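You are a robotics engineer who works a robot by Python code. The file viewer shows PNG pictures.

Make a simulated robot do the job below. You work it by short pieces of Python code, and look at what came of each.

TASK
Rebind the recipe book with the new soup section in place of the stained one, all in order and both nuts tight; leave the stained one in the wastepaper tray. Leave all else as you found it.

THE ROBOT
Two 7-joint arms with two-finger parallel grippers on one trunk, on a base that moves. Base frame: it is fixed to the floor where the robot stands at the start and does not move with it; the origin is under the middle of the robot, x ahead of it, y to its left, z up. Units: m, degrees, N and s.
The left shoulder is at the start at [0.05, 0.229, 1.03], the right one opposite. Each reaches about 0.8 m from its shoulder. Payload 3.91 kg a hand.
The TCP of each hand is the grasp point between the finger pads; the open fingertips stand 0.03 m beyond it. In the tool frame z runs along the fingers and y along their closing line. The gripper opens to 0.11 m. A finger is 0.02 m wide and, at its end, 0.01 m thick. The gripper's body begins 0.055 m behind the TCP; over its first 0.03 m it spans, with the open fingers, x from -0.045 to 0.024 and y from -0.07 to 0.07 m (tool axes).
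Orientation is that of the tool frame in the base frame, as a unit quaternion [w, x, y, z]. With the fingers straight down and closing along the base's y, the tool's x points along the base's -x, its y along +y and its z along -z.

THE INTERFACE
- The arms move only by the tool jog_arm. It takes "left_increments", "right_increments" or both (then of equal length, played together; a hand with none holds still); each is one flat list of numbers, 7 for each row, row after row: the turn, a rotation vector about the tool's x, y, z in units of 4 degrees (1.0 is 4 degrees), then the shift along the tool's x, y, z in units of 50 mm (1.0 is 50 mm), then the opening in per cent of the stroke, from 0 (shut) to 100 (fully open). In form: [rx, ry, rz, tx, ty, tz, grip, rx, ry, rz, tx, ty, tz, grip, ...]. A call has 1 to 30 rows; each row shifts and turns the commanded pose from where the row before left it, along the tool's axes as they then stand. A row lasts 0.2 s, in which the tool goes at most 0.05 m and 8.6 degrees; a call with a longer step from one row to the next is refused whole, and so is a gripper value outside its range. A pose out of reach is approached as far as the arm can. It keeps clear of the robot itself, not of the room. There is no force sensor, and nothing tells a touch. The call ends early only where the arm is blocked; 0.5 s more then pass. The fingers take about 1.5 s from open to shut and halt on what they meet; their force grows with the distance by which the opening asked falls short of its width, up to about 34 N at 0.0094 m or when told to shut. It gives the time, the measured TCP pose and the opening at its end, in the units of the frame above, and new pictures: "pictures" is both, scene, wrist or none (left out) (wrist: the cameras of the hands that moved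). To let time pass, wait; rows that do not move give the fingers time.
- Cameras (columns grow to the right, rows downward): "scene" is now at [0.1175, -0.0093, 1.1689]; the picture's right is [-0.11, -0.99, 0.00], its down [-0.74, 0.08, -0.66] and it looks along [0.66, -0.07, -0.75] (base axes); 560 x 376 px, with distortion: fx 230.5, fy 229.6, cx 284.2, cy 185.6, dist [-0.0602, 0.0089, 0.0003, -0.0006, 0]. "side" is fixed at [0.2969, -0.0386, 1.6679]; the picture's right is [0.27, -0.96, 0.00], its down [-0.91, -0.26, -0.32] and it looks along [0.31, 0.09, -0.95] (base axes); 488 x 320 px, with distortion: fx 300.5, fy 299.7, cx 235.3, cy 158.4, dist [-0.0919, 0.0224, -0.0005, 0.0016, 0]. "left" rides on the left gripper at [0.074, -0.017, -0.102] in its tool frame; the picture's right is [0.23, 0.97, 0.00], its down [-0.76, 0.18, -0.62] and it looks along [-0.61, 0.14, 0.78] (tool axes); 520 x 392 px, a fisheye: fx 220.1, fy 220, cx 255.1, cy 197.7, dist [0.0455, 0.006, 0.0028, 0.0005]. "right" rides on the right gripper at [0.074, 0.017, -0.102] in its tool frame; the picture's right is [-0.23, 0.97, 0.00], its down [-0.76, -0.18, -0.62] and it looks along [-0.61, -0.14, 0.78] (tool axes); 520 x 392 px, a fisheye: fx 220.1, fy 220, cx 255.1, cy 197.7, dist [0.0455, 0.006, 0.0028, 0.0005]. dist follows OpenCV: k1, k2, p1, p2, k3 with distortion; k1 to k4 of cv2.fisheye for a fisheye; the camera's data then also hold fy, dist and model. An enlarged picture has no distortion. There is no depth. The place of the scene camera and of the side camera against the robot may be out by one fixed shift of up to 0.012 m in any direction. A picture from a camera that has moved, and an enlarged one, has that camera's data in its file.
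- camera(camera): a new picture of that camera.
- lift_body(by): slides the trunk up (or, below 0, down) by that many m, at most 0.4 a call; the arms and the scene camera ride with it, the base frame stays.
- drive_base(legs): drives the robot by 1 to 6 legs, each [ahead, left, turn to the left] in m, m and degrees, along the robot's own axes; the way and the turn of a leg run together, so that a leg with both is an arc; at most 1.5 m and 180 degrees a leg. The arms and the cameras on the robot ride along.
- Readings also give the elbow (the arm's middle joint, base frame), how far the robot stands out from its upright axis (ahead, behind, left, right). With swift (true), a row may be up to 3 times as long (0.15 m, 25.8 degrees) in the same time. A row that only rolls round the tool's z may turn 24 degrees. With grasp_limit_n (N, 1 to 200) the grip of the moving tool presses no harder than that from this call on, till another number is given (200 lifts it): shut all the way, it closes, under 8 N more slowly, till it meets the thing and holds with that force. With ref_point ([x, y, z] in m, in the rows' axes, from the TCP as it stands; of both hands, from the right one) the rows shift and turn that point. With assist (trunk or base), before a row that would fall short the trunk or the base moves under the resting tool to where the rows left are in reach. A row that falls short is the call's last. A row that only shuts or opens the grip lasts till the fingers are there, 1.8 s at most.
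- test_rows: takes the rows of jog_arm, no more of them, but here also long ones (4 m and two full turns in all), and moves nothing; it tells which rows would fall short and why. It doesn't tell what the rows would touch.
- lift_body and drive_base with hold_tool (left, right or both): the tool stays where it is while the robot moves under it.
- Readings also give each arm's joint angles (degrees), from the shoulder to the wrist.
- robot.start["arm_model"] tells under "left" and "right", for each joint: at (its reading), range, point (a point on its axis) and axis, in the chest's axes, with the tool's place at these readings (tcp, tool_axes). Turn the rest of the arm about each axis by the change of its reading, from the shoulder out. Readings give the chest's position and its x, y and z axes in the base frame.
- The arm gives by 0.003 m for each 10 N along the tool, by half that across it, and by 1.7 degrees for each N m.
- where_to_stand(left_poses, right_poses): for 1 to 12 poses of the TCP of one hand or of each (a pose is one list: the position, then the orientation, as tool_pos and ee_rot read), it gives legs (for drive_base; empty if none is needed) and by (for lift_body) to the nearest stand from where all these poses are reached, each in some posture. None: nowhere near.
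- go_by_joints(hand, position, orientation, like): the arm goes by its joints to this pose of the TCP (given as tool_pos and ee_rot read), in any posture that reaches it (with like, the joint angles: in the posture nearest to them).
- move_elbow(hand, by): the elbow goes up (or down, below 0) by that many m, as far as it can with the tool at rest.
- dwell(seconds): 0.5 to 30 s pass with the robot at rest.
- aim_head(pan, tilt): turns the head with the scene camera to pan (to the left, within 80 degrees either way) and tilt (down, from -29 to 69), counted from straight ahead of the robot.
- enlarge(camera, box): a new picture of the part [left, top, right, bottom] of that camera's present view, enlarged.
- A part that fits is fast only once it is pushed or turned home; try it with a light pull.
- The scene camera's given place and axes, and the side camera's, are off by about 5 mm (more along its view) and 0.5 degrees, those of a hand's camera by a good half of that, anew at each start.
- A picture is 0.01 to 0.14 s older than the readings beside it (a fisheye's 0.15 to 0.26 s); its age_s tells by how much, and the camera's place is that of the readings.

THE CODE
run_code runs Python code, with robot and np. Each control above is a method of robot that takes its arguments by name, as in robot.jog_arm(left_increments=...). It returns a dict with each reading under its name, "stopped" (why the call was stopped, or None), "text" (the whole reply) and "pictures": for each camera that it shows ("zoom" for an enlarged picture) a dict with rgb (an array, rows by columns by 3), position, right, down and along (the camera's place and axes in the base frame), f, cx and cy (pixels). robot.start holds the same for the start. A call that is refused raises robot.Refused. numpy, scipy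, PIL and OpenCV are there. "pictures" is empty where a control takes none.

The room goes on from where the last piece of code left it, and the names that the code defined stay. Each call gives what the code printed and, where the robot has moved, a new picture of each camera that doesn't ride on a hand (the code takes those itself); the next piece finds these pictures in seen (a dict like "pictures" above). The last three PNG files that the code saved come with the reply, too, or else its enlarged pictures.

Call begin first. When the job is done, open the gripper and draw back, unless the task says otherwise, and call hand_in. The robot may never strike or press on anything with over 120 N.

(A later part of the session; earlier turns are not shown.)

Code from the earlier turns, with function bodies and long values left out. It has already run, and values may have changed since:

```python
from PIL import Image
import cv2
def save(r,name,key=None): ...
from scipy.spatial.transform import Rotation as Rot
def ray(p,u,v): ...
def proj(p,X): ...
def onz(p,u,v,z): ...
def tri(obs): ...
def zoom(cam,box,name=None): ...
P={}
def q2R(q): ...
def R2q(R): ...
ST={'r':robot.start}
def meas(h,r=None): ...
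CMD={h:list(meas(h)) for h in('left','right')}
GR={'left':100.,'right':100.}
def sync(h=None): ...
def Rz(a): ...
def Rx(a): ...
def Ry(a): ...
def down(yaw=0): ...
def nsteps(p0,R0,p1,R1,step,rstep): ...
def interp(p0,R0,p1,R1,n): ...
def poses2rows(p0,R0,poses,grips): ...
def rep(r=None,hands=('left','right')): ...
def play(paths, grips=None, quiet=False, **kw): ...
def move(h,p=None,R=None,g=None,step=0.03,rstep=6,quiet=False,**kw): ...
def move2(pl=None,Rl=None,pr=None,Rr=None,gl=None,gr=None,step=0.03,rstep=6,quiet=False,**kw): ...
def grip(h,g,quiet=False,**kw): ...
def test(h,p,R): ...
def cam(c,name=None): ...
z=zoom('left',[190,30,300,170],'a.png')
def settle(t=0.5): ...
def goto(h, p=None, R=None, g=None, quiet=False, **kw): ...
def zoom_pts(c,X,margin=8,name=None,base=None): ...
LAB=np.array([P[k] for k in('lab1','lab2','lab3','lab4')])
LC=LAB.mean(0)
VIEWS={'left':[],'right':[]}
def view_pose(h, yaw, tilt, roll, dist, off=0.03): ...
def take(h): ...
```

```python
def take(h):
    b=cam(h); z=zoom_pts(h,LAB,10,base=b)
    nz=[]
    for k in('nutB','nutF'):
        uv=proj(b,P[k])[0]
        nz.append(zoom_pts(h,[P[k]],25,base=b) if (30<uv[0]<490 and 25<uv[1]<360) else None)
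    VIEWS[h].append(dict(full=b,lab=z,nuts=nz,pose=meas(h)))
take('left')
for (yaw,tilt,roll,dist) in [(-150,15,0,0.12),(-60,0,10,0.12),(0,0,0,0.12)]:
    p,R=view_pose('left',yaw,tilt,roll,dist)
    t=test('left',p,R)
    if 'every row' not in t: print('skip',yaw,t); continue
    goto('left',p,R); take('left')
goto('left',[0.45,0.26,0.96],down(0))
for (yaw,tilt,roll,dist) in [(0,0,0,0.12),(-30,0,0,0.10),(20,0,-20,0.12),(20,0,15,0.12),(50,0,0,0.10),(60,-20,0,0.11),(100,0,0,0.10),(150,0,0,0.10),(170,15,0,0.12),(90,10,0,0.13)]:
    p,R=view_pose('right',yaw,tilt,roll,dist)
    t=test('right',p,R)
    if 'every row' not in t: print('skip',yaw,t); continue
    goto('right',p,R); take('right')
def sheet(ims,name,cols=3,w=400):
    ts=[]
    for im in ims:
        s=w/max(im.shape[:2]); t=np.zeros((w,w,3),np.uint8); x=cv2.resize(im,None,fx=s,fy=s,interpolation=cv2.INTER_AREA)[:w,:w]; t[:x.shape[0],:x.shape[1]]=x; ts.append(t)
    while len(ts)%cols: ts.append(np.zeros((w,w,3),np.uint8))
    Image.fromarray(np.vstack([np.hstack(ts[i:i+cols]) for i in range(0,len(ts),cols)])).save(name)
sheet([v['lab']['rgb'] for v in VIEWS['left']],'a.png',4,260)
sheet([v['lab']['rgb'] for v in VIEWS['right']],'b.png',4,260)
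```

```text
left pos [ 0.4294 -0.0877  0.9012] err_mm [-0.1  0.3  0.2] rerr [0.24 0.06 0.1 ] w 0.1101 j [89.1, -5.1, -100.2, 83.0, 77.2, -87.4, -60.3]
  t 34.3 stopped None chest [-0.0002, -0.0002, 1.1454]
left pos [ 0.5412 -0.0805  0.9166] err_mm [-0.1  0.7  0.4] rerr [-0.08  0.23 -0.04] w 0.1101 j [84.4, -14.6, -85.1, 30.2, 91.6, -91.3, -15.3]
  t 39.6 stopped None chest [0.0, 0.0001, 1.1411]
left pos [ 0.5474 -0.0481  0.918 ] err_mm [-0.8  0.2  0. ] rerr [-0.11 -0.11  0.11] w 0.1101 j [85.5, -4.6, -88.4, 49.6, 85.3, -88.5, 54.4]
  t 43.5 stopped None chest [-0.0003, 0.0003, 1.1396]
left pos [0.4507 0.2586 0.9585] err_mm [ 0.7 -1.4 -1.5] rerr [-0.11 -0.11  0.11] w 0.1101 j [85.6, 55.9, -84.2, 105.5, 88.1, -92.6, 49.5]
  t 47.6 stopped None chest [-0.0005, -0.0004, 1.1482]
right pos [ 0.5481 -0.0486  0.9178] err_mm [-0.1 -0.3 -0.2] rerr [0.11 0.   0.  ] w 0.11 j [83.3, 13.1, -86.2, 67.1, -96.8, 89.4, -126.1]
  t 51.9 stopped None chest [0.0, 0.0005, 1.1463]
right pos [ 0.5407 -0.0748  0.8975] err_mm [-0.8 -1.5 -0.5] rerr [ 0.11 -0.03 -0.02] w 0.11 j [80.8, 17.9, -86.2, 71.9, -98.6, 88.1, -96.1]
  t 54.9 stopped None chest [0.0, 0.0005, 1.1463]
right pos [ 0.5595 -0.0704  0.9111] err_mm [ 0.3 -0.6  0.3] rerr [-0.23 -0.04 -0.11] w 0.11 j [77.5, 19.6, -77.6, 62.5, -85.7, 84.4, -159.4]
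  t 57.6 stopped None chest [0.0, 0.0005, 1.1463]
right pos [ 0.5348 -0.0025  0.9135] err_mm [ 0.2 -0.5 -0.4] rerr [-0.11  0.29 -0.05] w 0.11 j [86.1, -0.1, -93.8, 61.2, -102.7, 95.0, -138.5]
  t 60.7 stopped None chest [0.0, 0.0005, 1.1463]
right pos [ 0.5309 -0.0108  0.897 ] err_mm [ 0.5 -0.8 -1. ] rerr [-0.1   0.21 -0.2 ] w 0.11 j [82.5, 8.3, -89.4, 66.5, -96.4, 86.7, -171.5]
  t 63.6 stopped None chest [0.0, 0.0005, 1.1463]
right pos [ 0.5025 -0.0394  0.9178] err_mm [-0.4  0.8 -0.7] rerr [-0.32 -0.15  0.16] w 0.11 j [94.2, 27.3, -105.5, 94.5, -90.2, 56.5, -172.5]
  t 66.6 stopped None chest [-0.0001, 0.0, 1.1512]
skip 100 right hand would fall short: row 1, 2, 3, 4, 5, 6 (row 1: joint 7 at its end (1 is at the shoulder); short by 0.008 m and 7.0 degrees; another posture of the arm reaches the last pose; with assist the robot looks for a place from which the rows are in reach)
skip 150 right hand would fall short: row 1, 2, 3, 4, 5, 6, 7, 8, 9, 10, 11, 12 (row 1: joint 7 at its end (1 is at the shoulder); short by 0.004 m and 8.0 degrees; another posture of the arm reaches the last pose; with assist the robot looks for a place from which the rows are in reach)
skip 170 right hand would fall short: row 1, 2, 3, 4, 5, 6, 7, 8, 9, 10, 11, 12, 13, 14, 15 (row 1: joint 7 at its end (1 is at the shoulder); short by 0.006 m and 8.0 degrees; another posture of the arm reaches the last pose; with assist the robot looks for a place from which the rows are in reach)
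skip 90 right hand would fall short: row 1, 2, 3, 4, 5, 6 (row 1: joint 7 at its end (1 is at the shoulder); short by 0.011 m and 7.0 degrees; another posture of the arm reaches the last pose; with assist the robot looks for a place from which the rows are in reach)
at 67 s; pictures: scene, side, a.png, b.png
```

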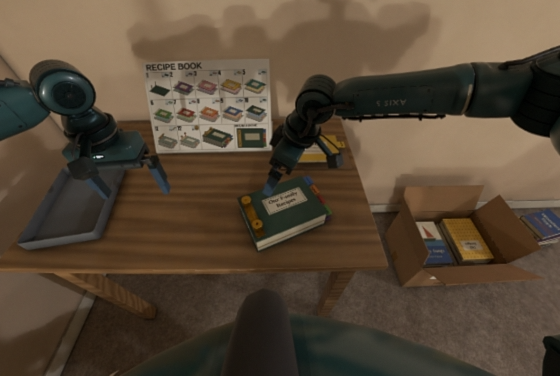

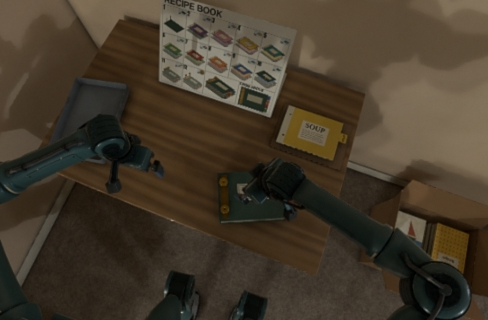

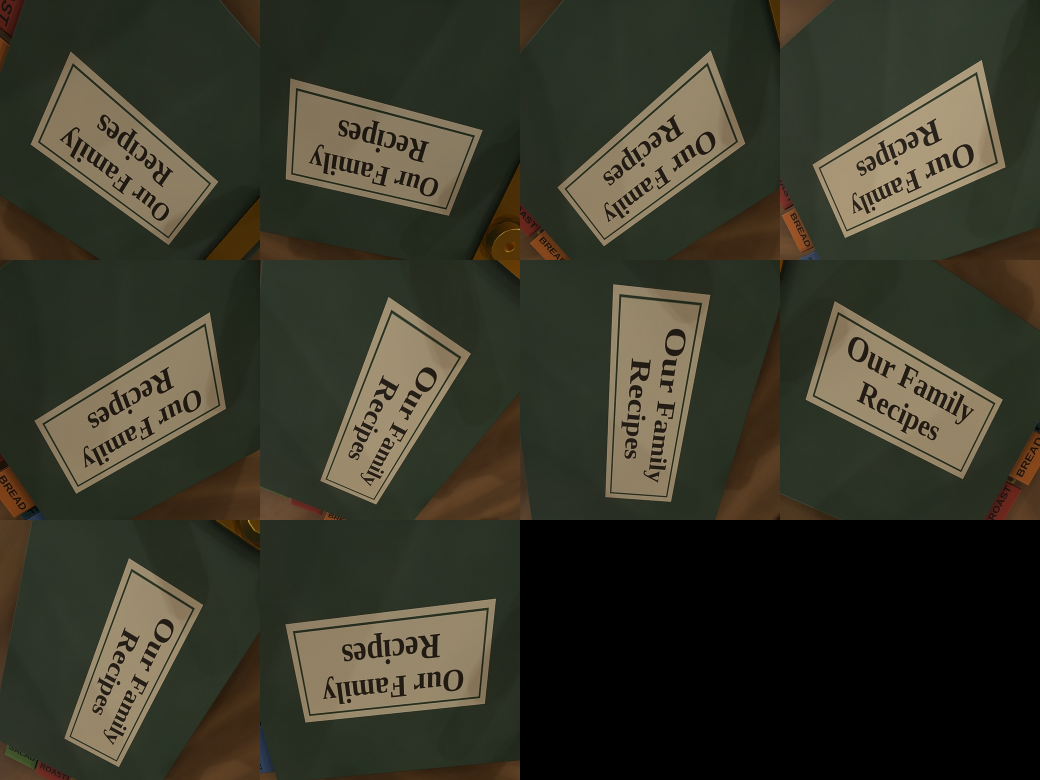

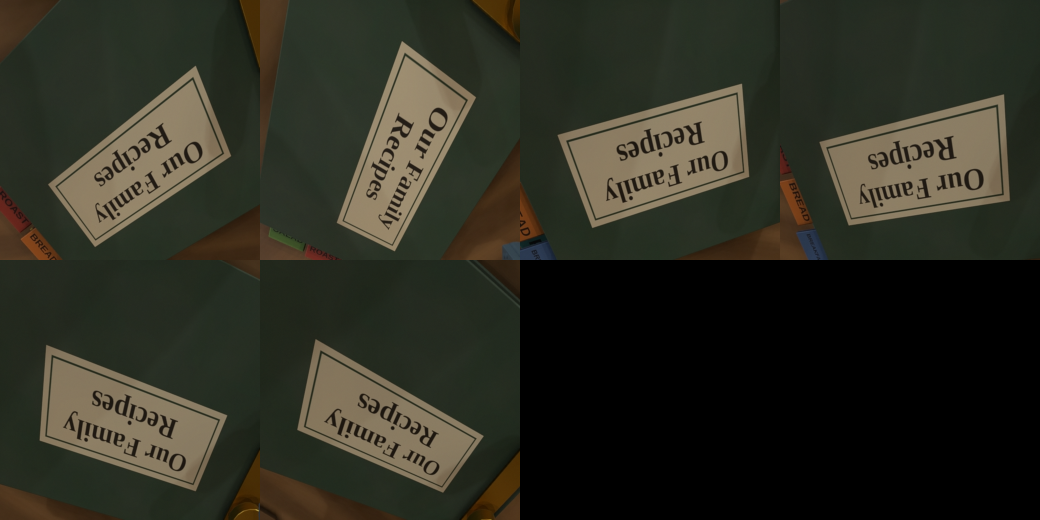

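```python
for (yaw,tilt,roll,dist) in [(-10,15,0,0.13),(-70,0,0,0.10),(-110,-15,0,0.11),(-150,0,0,0.10),(-190,10,0,0.12),(-100,0,0,0.13)]:
    p,R=view_pose('right',yaw,tilt,roll,dist)
    t=test('right',p,R)
    if 'every row' not in t: print('skip',yaw,t); continue
    goto('right',p,R,quiet=True); take('right')
def edge_fit(gray,a,b,w=5,n=40,t0=0.08,t1=0.92):
    a=np.array(a,float);b=np.array(b,float); d=(b-a)/np.linalg.norm(b-a); nr=np.array([-d[1],d[0]])
    ts=np.linspace(t0,t1,n); s=np.arange(-w,w+0.01,0.25); pts=[]
    for t in ts:
        c=a+(b-a)*t; xy=(c[None]+s[:,None]*nr[None]).astype(np.float32)
        v=cv2.remap(gray,xy[:,0][None],xy[:,1][None],cv2.INTER_LINEAR)[0]
        g=np.abs(np.gradient(v)); g=np.convolve(g,np.ones(5)/5,'same'); i=g.argmax(); lo,hi=max(0,i-6),min(len(s),i+7)
        pts.append(c+nr*(s[lo:hi]*g[lo:hi]).sum()/(g[lo:hi].sum()+1e-9))
    pts=np.array(pts,np.float32); vx,vy,x0,y0=cv2.fitLine(pts,cv2.DIST_HUBER,0.3,0.001,0.001).ravel()
    return np.cross([x0,y0,1],[x0+vx,y0+vy,1])
def label_corners(z):
    im=z['rgb'].astype(np.float32); g=im[...,0]*0.3+im[...,1]*0.3+im[...,2]*0.4
    m=((im[...,2]>65)&(im[...,0]>100)).astype(np.uint8)
    cs,_=cv2.findContours(m,cv2.RETR_EXTERNAL,cv2.CHAIN_APPROX_NONE); c=max(cs,key=cv2.contourArea)
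    q=cv2.approxPolyDP(cv2.convexHull(c),8,True)[:,0].astype(float); assert len(q)==4,len(q)
    pr=proj(z,LAB); q=np.array([q[np.linalg.norm(q-x,axis=1).argmin()] for x in pr])
    L=[edge_fit(g,q[i],q[(i+1)%4],w=2.5) for i in range(4)]
    out=[]
    for i in range(4):
        x=np.cross(L[i-1],L[i]); out.append(x[:2]/x[2])
    return np.array(out)
for h in VIEWS:
    for v in VIEWS[h]: v['uv']=label_corners(v['lab'])
from scipy.optimize import least_squares
def corr(p,d):
    Rc=np.stack([p['right'],p['down'],p['along']],1); Rc=Rot.from_matrix(Rc).as_matrix()
    q=dict(p); q['position']=np.array(p['position'])+Rc@d[:3]; Rn=Rc@Rot.from_rotvec(d[3:6]).as_matrix()
    q['right'],q['down'],q['along']=Rn[:,0],Rn[:,1],Rn[:,2]; return q
def labpts(x):
    c=x[:3]; R=Rz(x[3]); a,b=x[4]/2,x[5]/2
    return c+np.array([[b,a,0],[b,-a,0],[-b,-a,0],[-b,a,0]])@R.T
def res(x):
    X=labpts(x[12:]); out=[]
    for i,h in enumerate(('left','right')):
        for v in VIEWS[h]:
            q=corr(v['lab'],x[6*i:6*i+6]); dist=np.linalg.norm(X.mean(0)-q['position'])
            out.append(((proj(q,X)-v['uv'])/q['f']*dist*1000).ravel())
        out.append(x[6*i:6*i+3]/0.003*0.5); out.append(x[6*i+3:6*i+6]/0.005*0.5)
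    return np.concatenate(out)
x0=np.r_[np.zeros(12),LC,18,0.11,0.05]
s=least_squares(res,x0,x_scale=np.r_[np.ones(15)*0.001,0.5,0.001,0.001]); x=s.x
print(x[:6],x[6:12],x[12:]); print('rms',np.sqrt((s.fun**2).mean()))
J=s.jac; print('sd',np.sqrt(np.diag(np.linalg.inv(J.T@J)))*np.sqrt((s.fun**2).mean())*2)
X=labpts(x[12:])
for i,h in enumerate(('left','right')):
    for v in VIEWS[h]:
        q=corr(v['lab'],x[6*i:6*i+6]); e=np.array([onz(q,*uv,X[0,2]) for uv in v['uv']])-X; print(h,np.round(e.mean(0)*1000,2),np.round(e.std(0)*1000,2))
```

```text
[ 0.0046 -0.0002  0.0043  0.0004 -0.0091 -0.0099] [-0.0005 -0.0038  0.0009 -0.0015  0.0057  0.0025] [ 0.504  -0.0448  0.795  18.9613  0.1091  0.0497]
rms 1.1905588222373245
sd [0.0033 0.0051 0.0071 0.0138 0.0151 0.0159 0.0032 0.005  0.0072 0.0126 0.0149 0.0155 0.0003 0.0003 0.001  0.9473 0.0042 0.0019]
left [-2.7   0.96  0.  ] [0.22 0.21 0.  ]
left [-0.54 -1.32  0.  ] [0.2  0.08 0.  ]
left [ 0.6 -0.1  0. ] [0.17 0.22 0.  ]
left [0.47 0.01 0.  ] [0.28 0.78 0.  ]
left [-0.8   0.08  0.  ] [0.31 0.18 0.  ]
left [ 0.71 -0.69  0.  ] [0.14 0.46 0.  ]
left [-0.01 -0.29  0.  ] [0.05 0.25 0.  ]
left [-1.52 -0.91  0.  ] [0.11 0.08 0.  ]
left [-1.23 -1.85  0.  ] [0.1  0.25 0.  ]
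left [-1.68 -0.21  0.  ] [0.18 0.26 0.  ]
right [ 0.17 -0.4   0.  ] [0.07 0.07 0.  ]
right [0.39 0.44 0.  ] [0.09 0.16 0.  ]
right [-0.   -0.24  0.  ] [0.11 0.12 0.  ]
right [1.91 0.16 0.  ] [0.17 0.07 0.  ]
right [1.11 0.53 0.  ] [0.13 0.2  0.  ]
right [0.46 0.56 0.  ] [0.02 0.1  0.  ]
right [0.21 0.31 0.  ] [0.18 0.29 0.  ]
right [0.4 1.2 0. ] [0.12 0.22 0.  ]
right [0.62 1.35 0.  ] [0.15 0.17 0.  ]
right [0.04 0.36 0.  ] [0.11 0.24 0.  ]
right [ 1.1  -0.35  0.  ] [0.07 0.13 0.  ]
right [-0.01  0.1   0.  ] [0.17 0.3  0.  ]
at 89 s; pictures: scene, side, 218_zoom.png, 223_zoom.png, 224_zoom.png
```

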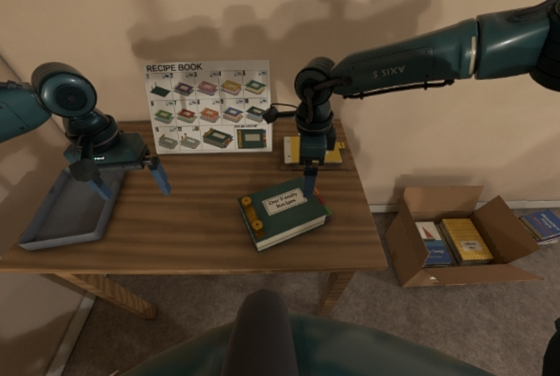

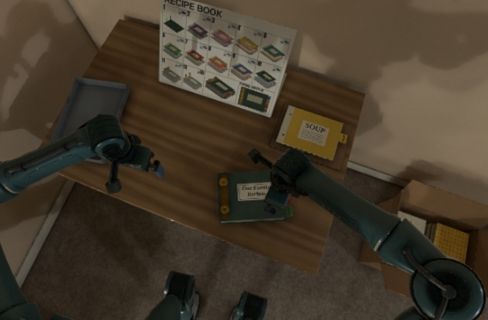

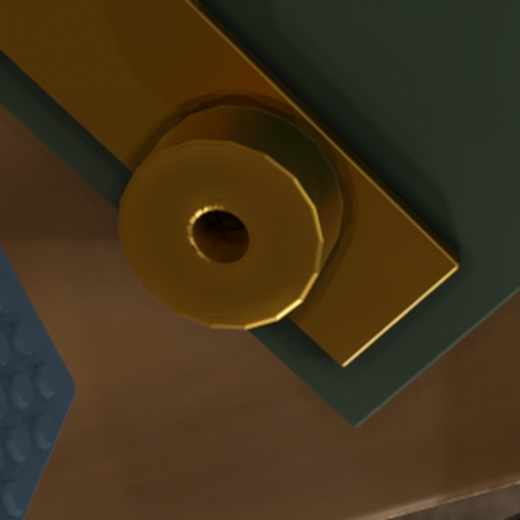

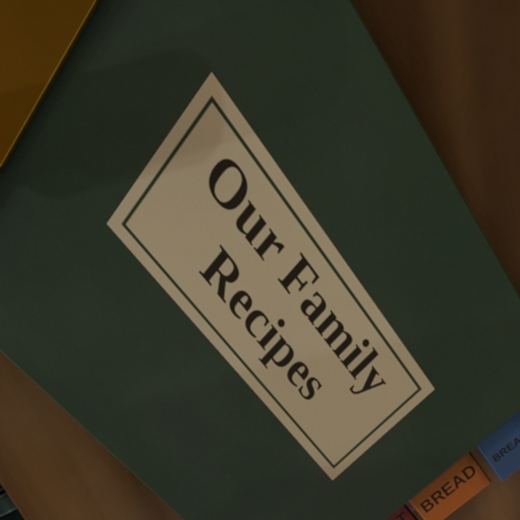

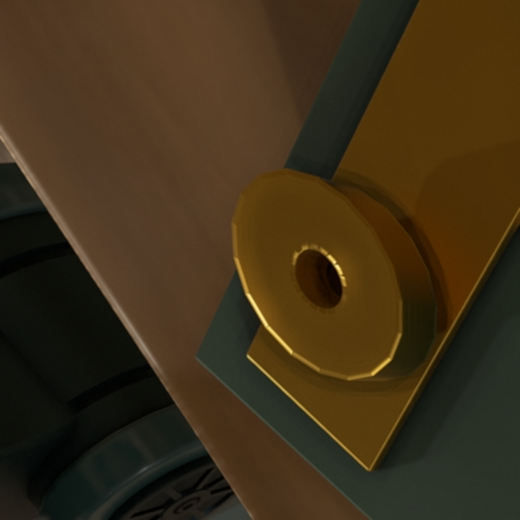

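```python
def fit(armoff=0.001):
    allv=[(i,v) for i,h in enumerate(('left','right')) for v in VIEWS[h]]
    def res(x):
        X=labpts(x[12:18]); out=[]
        for k,(i,v) in enumerate(allv):
            d=x[24+6*k:30+6*k]; q=corr(v['lab'],x[6*i:6*i+6]); tp=v['pose'][0]; Rn=Rot.from_rotvec(d[3:]).as_matrix()
            q['position']=tp+Rn@(q['position']-tp)+d[:3]+x[18+3*i:21+3*i]
            for a in('right','down','along'): q[a]=Rn@q[a]
            out+= [(proj(q,X)-v['uv']).ravel()/0.35, d[:3]/0.0006, d[3:]/0.0022]
        for i in range(2): out+=[x[6*i:6*i+3]/0.002, x[6*i+3:6*i+6]/0.004, x[18+3*i:21+3*i]/armoff]
        return np.concatenate(out)
    x0=np.r_[np.zeros(12),LC,18.9,0.109,0.05,np.zeros(6+6*len(allv))]
    xs=np.ones(len(x0))*0.001; xs[15]=0.2
    s=least_squares(res,x0,x_scale=xs,loss='soft_l1',f_scale=2); x=s.x
    print('mountL',x[:6],'mountR',x[6:12],'\nlabel',x[12:18],'armoff',x[18:24]); print('rms',np.sqrt((s.fun**2).mean()))
    print('sd',np.sqrt(np.diag(np.linalg.inv(s.jac.T@s.jac)))[:24])
    D=x[24:].reshape(-1,6); print('pose noise',D.std(0)*1000)
    return x
xf=fit()
zl=zoom('left',[100,120,190,210],'a.png'); zr=zoom('left',[305,155,395,245],'b.png')
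```

```text
mountL [ 0.0004  0.0002  0.0018 -0.0006  0.0025  0.0006] mountR [ 0.0008 -0.0009 -0.0014  0.0035  0.0011  0.0023] 
label [ 0.5037 -0.0448  0.7954 18.8696  0.1104  0.0502] armoff [ 0.0009  0.0004 -0.0003 -0.0009 -0.0004  0.0003]
rms 0.5116824045617289
sd [0.0005 0.0009 0.0013 0.0018 0.0023 0.0024 0.0004 0.0009 0.0013 0.0017 0.0022 0.0023 0.0008 0.0008 0.001  0.1544 0.0007 0.0003 0.0008 0.0008 0.0009 0.0008
 0.0008 0.0009]
pose noise [0.6022 0.5422 0.4821 0.702  0.839  0.7321]
at 89 s; pictures: a.png, b.png
```

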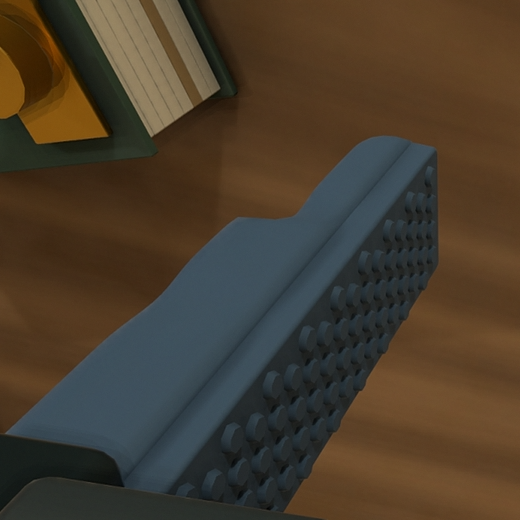

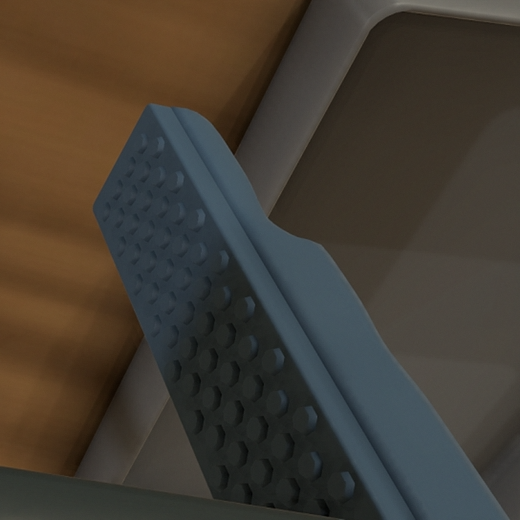

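```python
MOUNT={'left':xf[:6],'right':xf[6:12]}
def fix(p,h): return corr(p,MOUNT[h])
BK={'o':xf[12:15].copy(),'yaw':xf[15]}
def bk(u,v,z=None,B=None):
    B=B or BK; a=np.radians(B['yaw']); p=B['o']+u*np.array([np.sin(a),-np.cos(a),0])+v*np.array([np.cos(a),np.sin(a),0])
    if z is not None: p[2]=z
    return p
def tobk(p,B=None):
    B=B or BK; a=np.radians(B['yaw']); d=np.array(p)-B['o']
    return np.array([d@[np.sin(a),-np.cos(a),0], d@[np.cos(a),np.sin(a),0], p[2]])
goto('right',bk(0.16,0,0.90),down(-180),quiet=True)
goto('right',bk(0.16,0,0.90),down(BK['yaw']+90),quiet=True)
goto('right',bk(0.17,0,0.82))
b=cam('right','a.png')
zt=fix(zoom_pts('right',[bk(0.11,0.075,0.795),bk(0.11,-0.075,0.795),bk(0.11,0.075,0.74),bk(0.11,-0.075,0.74)],5,'b.png',b),'right')
zt2=fix(zoom_pts('right',[bk(0.11,0.075,0.795),bk(0.11,0.0,0.795),bk(0.11,0.075,0.74),bk(0.11,0.0,0.74)],5,'c.png',b),'right')
```

```text
right pos [ 0.5588 -0.2049  0.8188] err_mm [ 0.1  0.8 -1.2] rerr [0.  0.  0.1] w 0.11 j [92.8, 25.3, -125.5, 67.6, -72.8, 59.8, 107.9]
  t 100.0 stopped None chest [0.0015, -0.0, 1.1525]
at 100 s; pictures: scene, side, a.png, b.png, c.png
```

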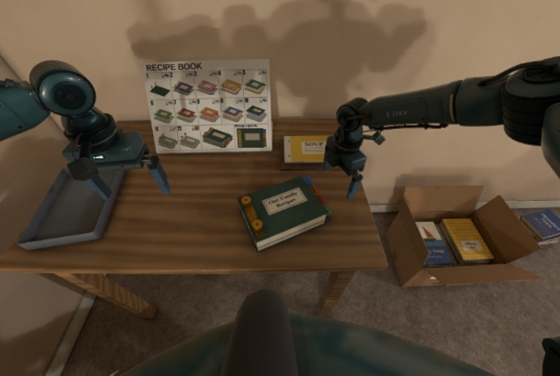

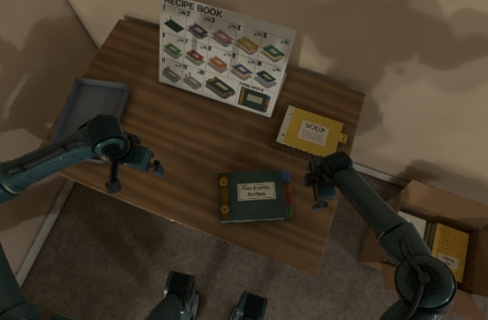

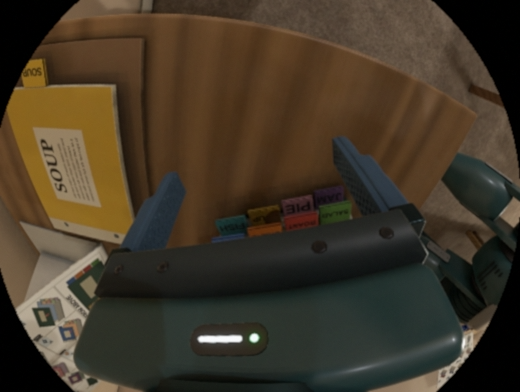

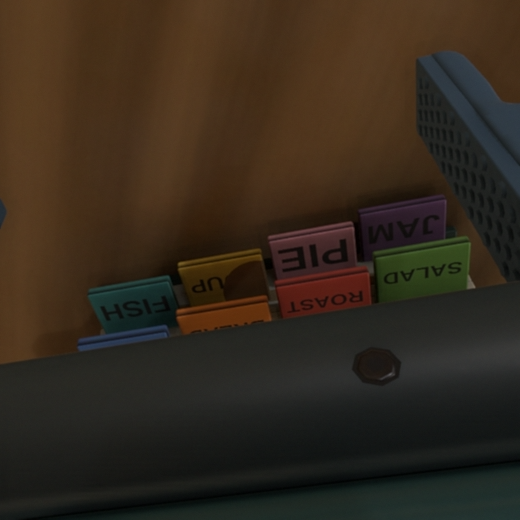

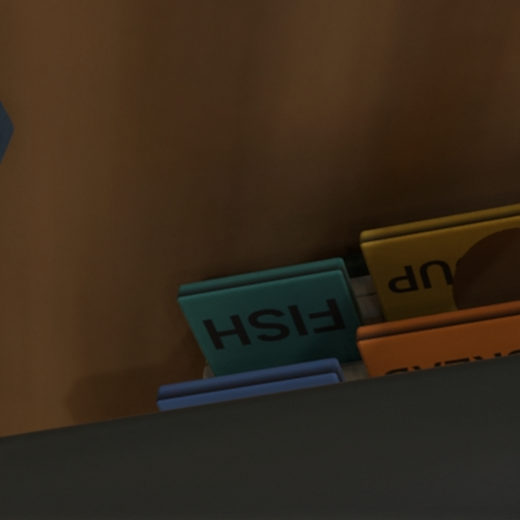

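```python
Rt=down(BK['yaw']+90)@Ry(-40); print(Rt[:,2])
print(test('right',bk(0.155,0,0.80),Rt))
goto('right',bk(0.155,0,0.80),Rt)
b=cam('right','a.png')
zt=fix(zoom_pts('right',[bk(0.11,0.075,0.795),bk(0.11,-0.075,0.795),bk(0.11,0.075,0.74),bk(0.11,-0.075,0.74)],5,'b.png',b),'right')
zt2=fix(zoom_pts('right',[bk(0.11,0.075,0.795),bk(0.11,0.0,0.795),bk(0.11,0.075,0.74),bk(0.11,0.0,0.74)],5,'c.png',b),'right')
```

```text
[-0.2079  0.6082 -0.766 ]
every row is in reach
right pos [ 0.5547 -0.193   0.8013] err_mm [ 0.8 -1.5  1.3] rerr [-0.36  0.07  0.06] w 0.11 j [73.6, 26.9, -102.5, 40.0, -43.0, 75.2, 70.4]
  t 103.5 stopped None chest [0.0015, -0.0, 1.1525]
at 103 s; pictures: scene, side, a.png, b.png, c.png
```

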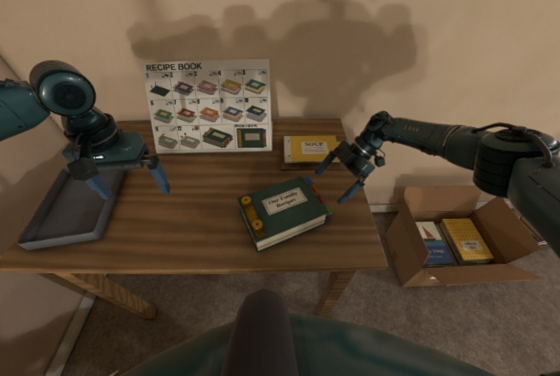

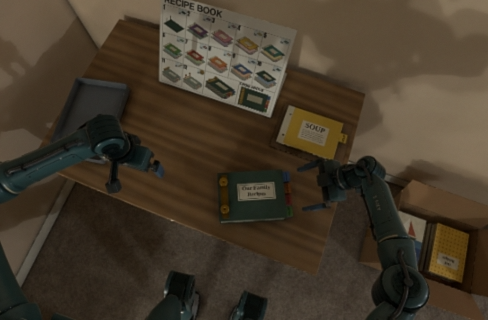

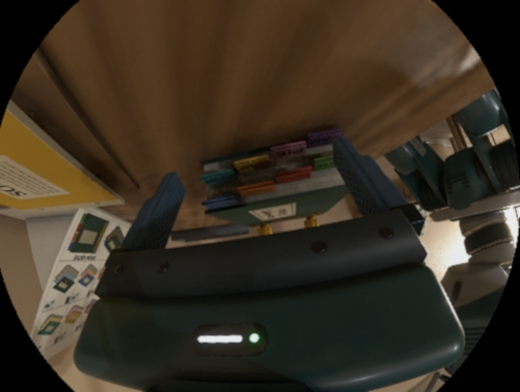

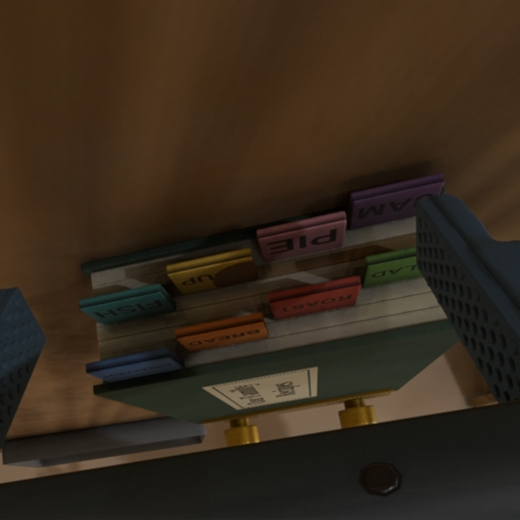

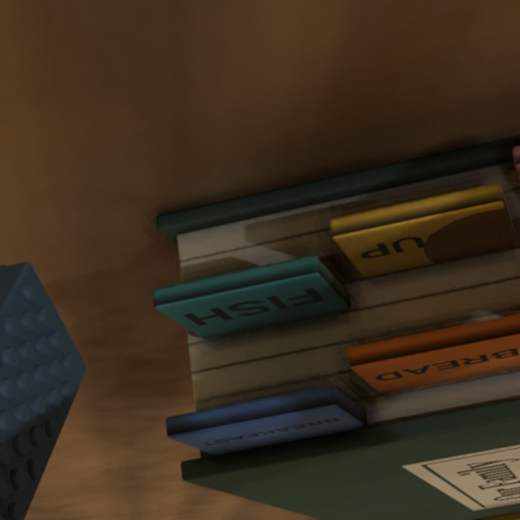

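```python
def onplane(p,u,v,P0,n):
    o,d=ray(p,u,v); n=np.array(n,float); return o+d*((np.array(P0)-o)@n)/(d@n)
def ortho(p,O,ex,ey,xr,yr,res=0.0002,grid=0.01,name=None,gain=1.5):
    xs=np.arange(xr[0],xr[1],res); ys=np.arange(yr[1],yr[0],-res)
    X=np.array(O)[None,None]+xs[None,:,None]*np.array(ex)+ys[:,None,None]*np.array(ey)
    uv=proj(p,X.reshape(-1,3)).reshape(len(ys),len(xs),2).astype(np.float32)
    im=cv2.remap(p['rgb'],uv[...,0],uv[...,1],cv2.INTER_CUBIC); im=np.clip(im*float(gain),0,255).astype(np.uint8)
    if grid:
        ov=im.copy()
        for g in np.arange(np.ceil(xr[0]/grid),np.floor(xr[1]/grid)+1):
            c=int(round((g*grid-xr[0])/res)); cv2.line(ov,(c,0),(c,len(ys)),(0,255,255),1); cv2.putText(im,str(int(round(g*grid*1000))),(c+2,10),0,0.35,(255,255,255),1)
        for g in np.arange(np.ceil(yr[0]/grid),np.floor(yr[1]/grid)+1):
            c=int(round((yr[1]-g*grid)/res)); cv2.line(ov,(0,c),(len(xs),c),(0,255,255),1); cv2.putText(im,str(int(round(g*grid*1000))),(2,c-2),0,0.35,(255,255,255),1)
        im=cv2.addWeighted(im,0.75,ov,0.25,0)
    if name: Image.fromarray(im).save(name)
    return im
def axes(B=None):
    a=np.radians((B or BK)['yaw']); return np.array([np.sin(a),-np.cos(a),0]),np.array([np.cos(a),np.sin(a),0])
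U,V=axes(); Z=np.array([0,0,1.])
def anchored(p,h,v,k):
    # use latent pose from the bundle fit
    d=xf[24+6*k:30+6*k]; i=0 if h=='left' else 1; q=fix(p,h); tp=v['pose'][0]; Rn=Rot.from_rotvec(d[3:]).as_matrix()
    q['position']=tp+Rn@(q['position']-tp)+d[:3]+xf[18+3*i:21+3*i]
    for a in('right','down','along'): q[a]=Rn@q[a]
    return q
allv=[(h,v) for h in('left','right') for v in VIEWS[h]]
k=9; h,v=allv[k]; q=anchored(v['full'],h,v,k)
ortho(q,bk(0,0),U,V,(-0.13,0.13),(-0.09,0.09),0.0003,name='a.png')
ortho(zt,bk(0.085,0,0),V,Z,(-0.09,0.09),(0.73,0.81),0.0002,name='b.png')
k=len(allv)-1; h,v=allv[k]; q=anchored(v['full'],h,v,k)
ortho(q,bk(0,0),U,V,(-0.13,0.13),(-0.09,0.09),0.0003,name='c.png')
```

```text
at 103 s; pictures: a.png, b.png, c.png
```

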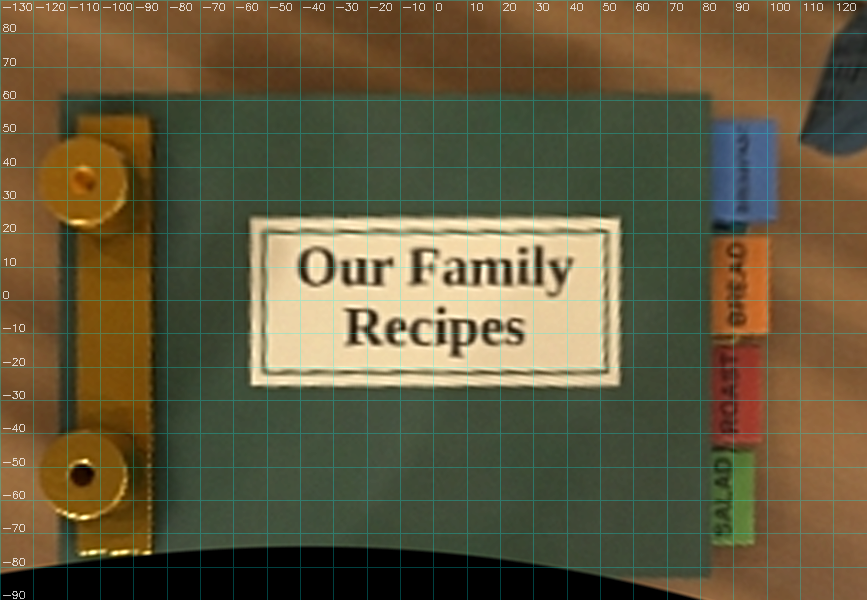

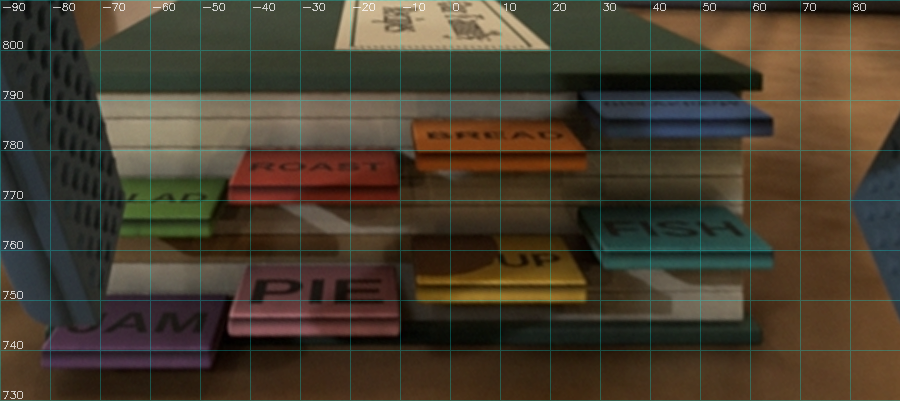

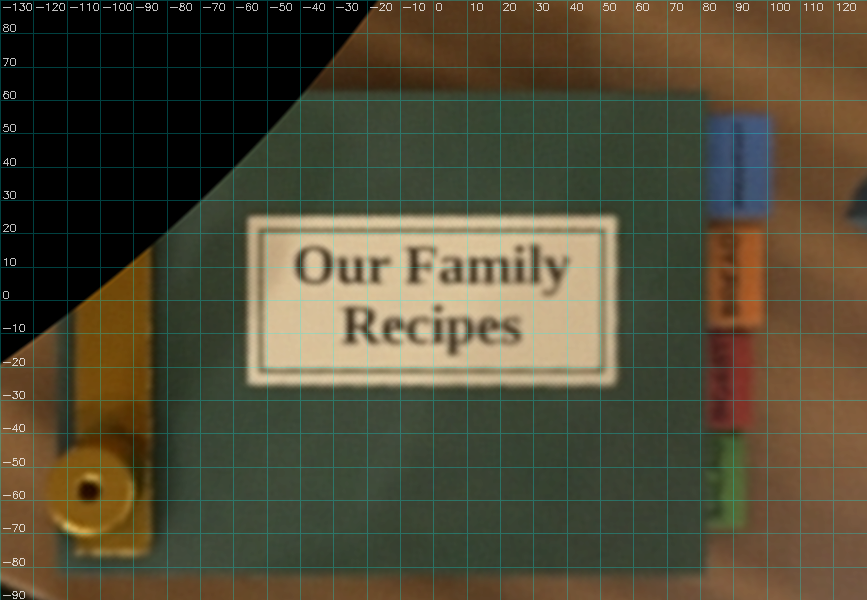

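```python
LABC=BK['o'].copy()
BK['o']=bk(-0.0149,-0.0102); BK0=dict(o=BK['o'].copy(),yaw=BK['yaw']); print(BK)
ims=[]
for k,(h,v) in enumerate(allv):
    if 'nuts' in v:
        for j,nz in enumerate(v['nuts']):
            if nz is not None:
                q=anchored(nz,h,v,k); ims.append((k,j,ortho(q,bk(-0.08,0.04*(1-2*j),0.8165),U,V,(-0.02,0.02),(-0.02,0.02),0.00016,grid=0.005)))
print([(k,j) for k,j,_ in ims])
sheet([i for _,_,i in ims][:20],'a.png',5,250)
ortho(zt2,bk(0.095,0,0),V,Z,(0.0,0.09),(0.73,0.805),0.0001,grid=0.005,name='b.png')
ortho(zt2,bk(0.117,0,0),V,Z,(0.0,0.09),(0.73,0.805),0.0001,grid=0.005,name='c.png')
```

```text
{'o': array([ 0.4893, -0.034 ,  0.7954]), 'yaw': np.float64(18.86958484057205)}
[(7, 1), (9, 0), (10, 0), (12, 0), (13, 0), (14, 0), (14, 1), (15, 0), (15, 1), (16, 0), (18, 1), (19, 0), (19, 1), (20, 0), (20, 1), (21, 1)]
at 103 s; pictures: a.png, b.png, c.png
```

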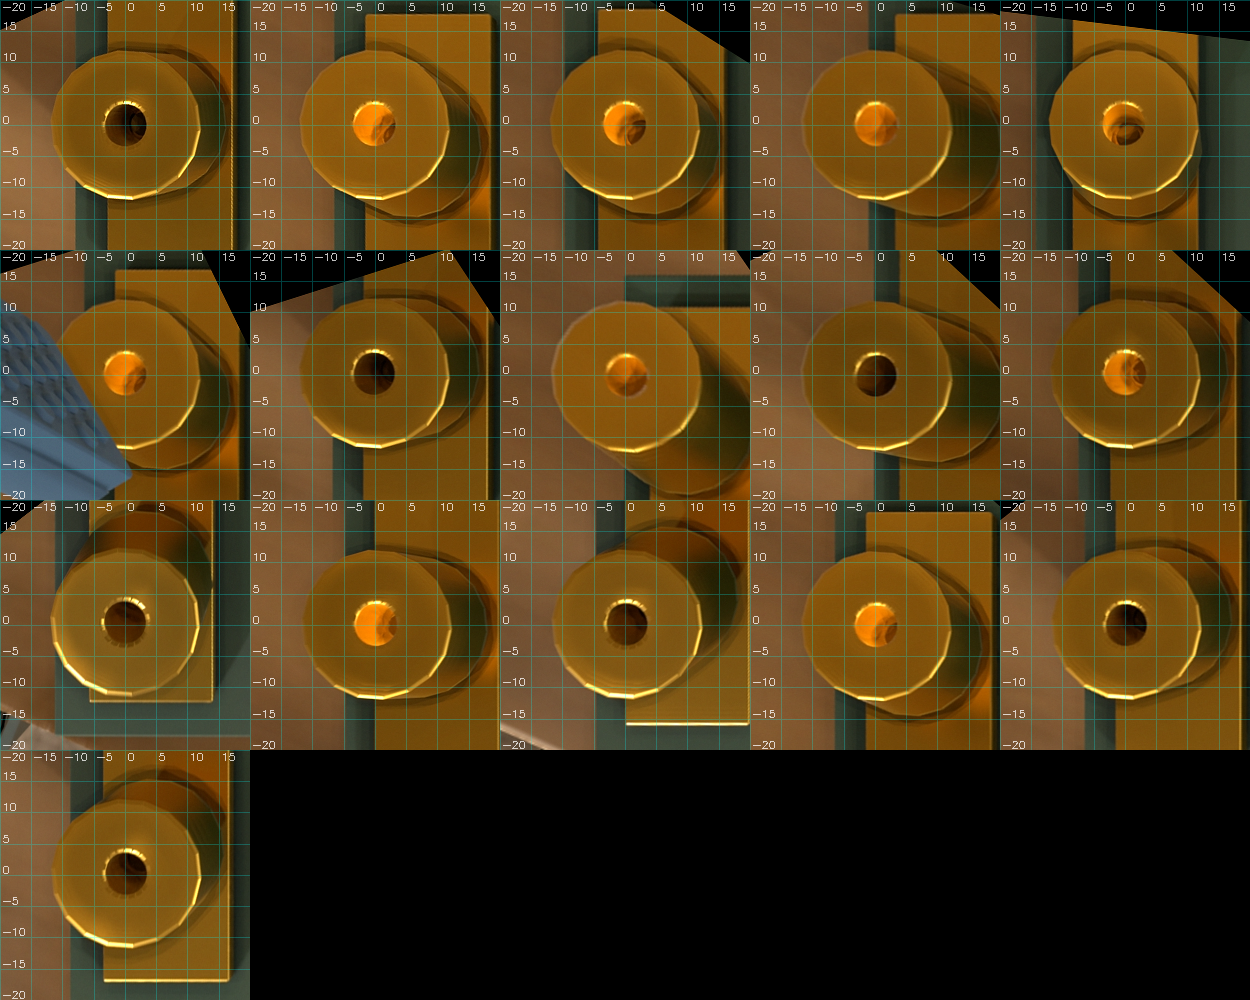

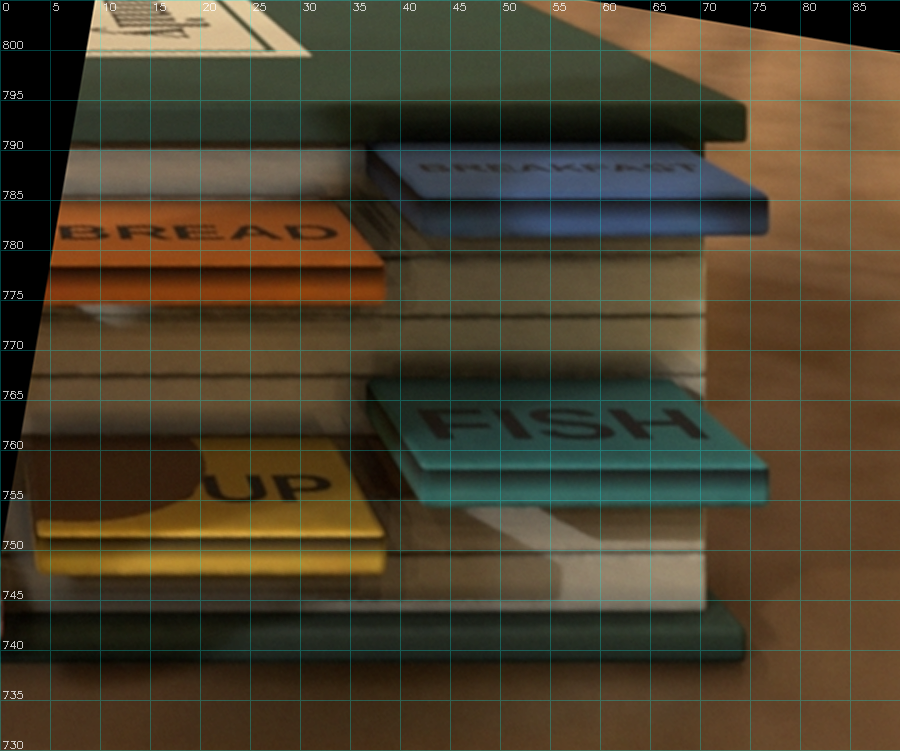

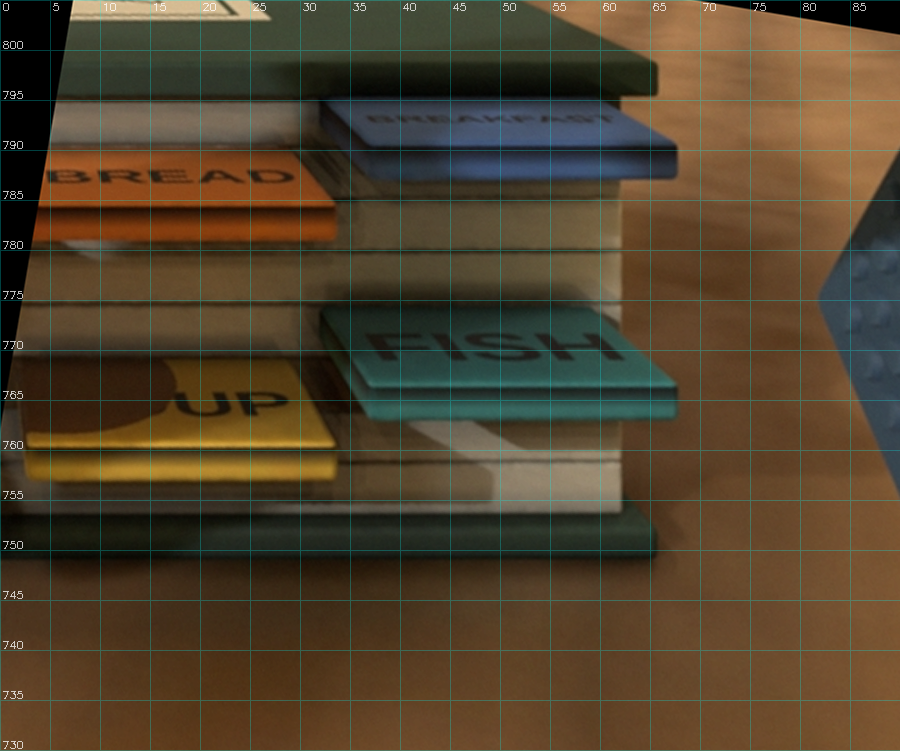

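```python
ZT=0.740; ZC=0.7955
Rh=down(BK['yaw']+90)@Ry(-35)
def tip_pose(C,R,x=0.01): return np.array(C)-R@np.array([x,0,0.03])
goto('right',bk(0.155,0,0.86),Rh,g=60,quiet=True)
goto('right',tip_pose(bk(0.075,0,ZC+0.006),Rh),Rh)
for i in range(6):
    move('right',CMD['right'][0]+[0,0,-0.002],step=0.002,quiet=True); settle(); print('cmd tip z',round((CMD['right'][0]+Rh@[0.01,0,0.03])[2],4),'meas tip z',round((meas('right')[0]+meas('right')[1]@[0.01,0,0.03])[2],4)); rep(hands=['right'])
for i in range(2):
    move('right',quiet=False)
```

```text
right pos [ 0.5173 -0.1139  0.8337] err_mm [ 0.9 -0.4  1.9] rerr [ 0.31 -0.   -0.02] w 0.0655 j [81.9, 30.9, -108.0, 68.3, -49.4, 60.2, 91.3]
  t 108.5 stopped None chest [-0.0016, 0.0002, 1.1503]
cmd tip z 0.7995 meas tip z 0.8007
right pos [ 0.5162 -0.1137  0.831 ] err_mm [-0.2 -0.2  1.2] rerr [ 0.31 -0.   -0.02] w 0.0655 j [81.7, 30.8, -108.0, 68.0, -49.4, 60.1, 91.1]
  t 109.5 stopped None chest [-0.0016, 0.0002, 1.1503]
cmd tip z 0.7975 meas tip z 0.7999
right pos [ 0.5156 -0.1125  0.8302] err_mm [-0.8  1.   2.4] rerr [ 0.31 -0.   -0.02] w 0.0655 j [81.5, 30.9, -108.1, 68.2, -49.5, 59.9, 91.1]
  t 110.6 stopped None chest [-0.0016, 0.0002, 1.1503]
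cmd tip z 0.7955 meas tip z 0.7976
right pos [ 0.5157 -0.1132  0.8279] err_mm [-0.7  0.3  2.1] rerr [ 0.31 -0.   -0.02] w 0.0655 j [81.3, 30.8, -108.1, 68.0, -49.5, 59.8, 91.0]
  t 111.6 stopped None chest [-0.0016, 0.0002, 1.1503]
cmd tip z 0.7935 meas tip z 0.7961
right pos [ 0.515  -0.1141  0.8263] err_mm [-1.4 -0.6  2.5] rerr [ 0.37  0.14 -0.15] w 0.0655 j [81.1, 30.7, -108.1, 67.7, -49.5, 59.8, 90.8]
  t 112.6 stopped None chest [-0.0017, 0.0002, 1.1503]
cmd tip z 0.7915 meas tip z 0.7958
right pos [ 0.5152 -0.1139  0.826 ] err_mm [-1.2 -0.4  4.2] rerr [0.37 0.09 0.  ] w 0.0659 j [81.0, 30.5, -108.1, 67.5, -49.5, 59.8, 90.7]
  t 113.4 stopped None chest [-0.0019, 0.0001, 1.1503]
cmd tip z 0.7895 meas tip z 0.7956
right pos [ 0.5153 -0.1139  0.8258] err_mm [-1.1 -0.4  6. ] rerr [0.38 0.22 0.14] w 0.0659 j [80.9, 30.5, -108.0, 67.3, -49.4, 59.9, 90.5]
  t 114.2 stopped None chest [-0.0021, 0.0003, 1.1503]
right pos [ 0.5153 -0.1139  0.8258] err_mm [-1.1 -0.4  6. ] rerr [0.38 0.22 0.14] w 0.0659 j [80.9, 30.5, -107.9, 67.3, -49.4, 59.9, 90.5]
  t 114.5 stopped None chest [-0.0021, 0.0002, 1.1503]
right pos [ 0.5153 -0.1139  0.8259] err_mm [-1.1 -0.4  6.1] rerr [0.37 0.09 0.  ] w 0.0659 j [80.9, 30.5, -107.9, 67.3, -49.4, 59.9, 90.5]
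  t 114.8 stopped None chest [-0.0021, 0.0002, 1.1503]
at 115 s; pictures: scene, side
```

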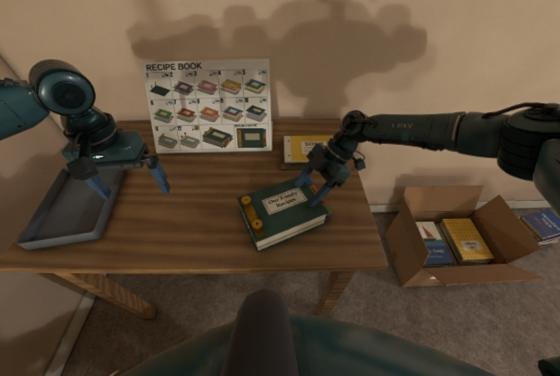

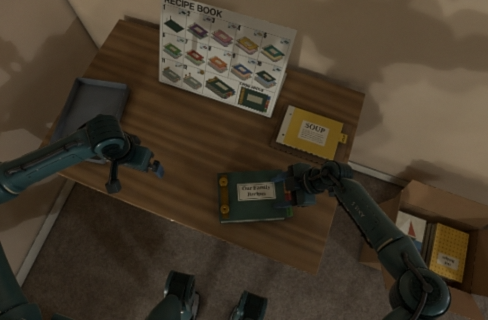

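```python
def blend(h,gain=0.35):
    pm,Rm=meas(h); p,R=CMD[h]
    CMD[h]=[p+gain*(pm-p), Rot.from_rotvec(gain*Rot.from_matrix(Rm@R.T).as_rotvec()).as_matrix()@R]
def goto(h,p=None,R=None,g=None,quiet=False,gain=0.35,**kw):
    p=CMD[h][0].copy() if p is None else np.array(p,float); R=CMD[h][1] if R is None else R
    move(h,p,R,g,quiet=True,**kw); settle()
    if np.linalg.norm(meas(h)[0]-p)>0.004: print('large residual'); rep(hands=[h]); gain=0
    blend(h,gain)
    if np.linalg.norm(CMD[h][0]-p)>0.0003: move(h,p,R,quiet=True); settle()
    if not quiet: rep(hands=[h])
YAW={'left':0.}
def spin(h,y1,p1=None,g=None,rstep=8,quiet=True,**kw):
    y0=YAW[h]; p0=CMD[h][0].copy(); p1=p0 if p1 is None else np.array(p1,float)
    n=max(1,int(np.ceil(abs(y1-y0)/rstep)),int(np.ceil(np.linalg.norm(p1-p0)/0.03)))
    r=play({h:[(p0+(p1-p0)*i/n,down(y0+(y1-y0)*i/n)) for i in range(1,n+1)]},{h:GR[h] if g is None else g},quiet=quiet,**kw); YAW[h]=y1; return r
spin('left',-110,bk(-0.15,-0.04,0.90),g=45); goto('left')
spin('left',-215,bk(-0.08,-0.04,0.87)); goto('left')
print(ST['r']['text'])
b=cam('left','a.png')
z=fix(zoom_pts('left',[bk(-0.08,-0.04,0.8165)],30,base=b),'left')
ortho(z,CMD['left'][0]*[1,1,0]+[0,0,0.8165],U,V,(-0.02,0.02),(-0.02,0.02),0.0001,grid=0.005,name='b.png'); print(tobk(meas('left')[0]))
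```

```text
left pos [0.4031 0.0949 0.8993] err_mm [ 0.2 -0.1 -0.7] rerr [ 0.12  0.23 -0.2 ] w 0.0495 j [82.0, 33.1, -91.8, 109.9, 81.7, -86.7, -33.0]
  t 120.0 stopped None chest [-0.0016, 0.0002, 1.1482]
left pos [0.426  0.0278 0.8701] err_mm [ 0.5 -0.9  0.1] rerr [ 0.18  0.18 -0.02] w 0.0495 j [81.8, 19.2, -97.6, 95.9, 81.4, -80.9, -137.2]
  t 125.0 stopped None chest [-0.0005, 0.0003, 1.1561]
clock: 125.0
left_tool_pos: [0.426, 0.0278, 0.8701]
left_ee_rot: [-0.001, 0.954, -0.301, -0.002]
left_width: 0.0495
left_joint angles: [81.8, 19.2, -97.6, 95.9, 81.4, -80.9, -137.2]
left_elbow: [0.3469, 0.3124, 1.112]
right_tool_pos: [0.5167, -0.1127, 0.8252]
right_ee_rot: [-0.178, 0.775, -0.553, -0.247]
right_width: 0.0659
right_joint angles: [80.1, 30.0, -107.9, 66.4, -49.3, 59.8, 89.8]
right_elbow: [0.3221, -0.3667, 1.1038]
trunk travel left (down, up): [-0.376, 0.127]
robot x, y, heading: [0.0009, -0.0029, 0.2]
stands out: [0.599, 0.295, 0.37, 0.438]
chest position: [-0.0005, 0.0003, 1.1561]
chest axes: [[1.0, 0.0, 0.0007], [0.0, 1.0, -0.0001], [-0.0007, 0.0001, 1.0]]
head pan, tilt: [-6.0, 48.5]
[-0.079  -0.0399  0.8701]
at 125 s; pictures: scene, side, a.png, b.png
```

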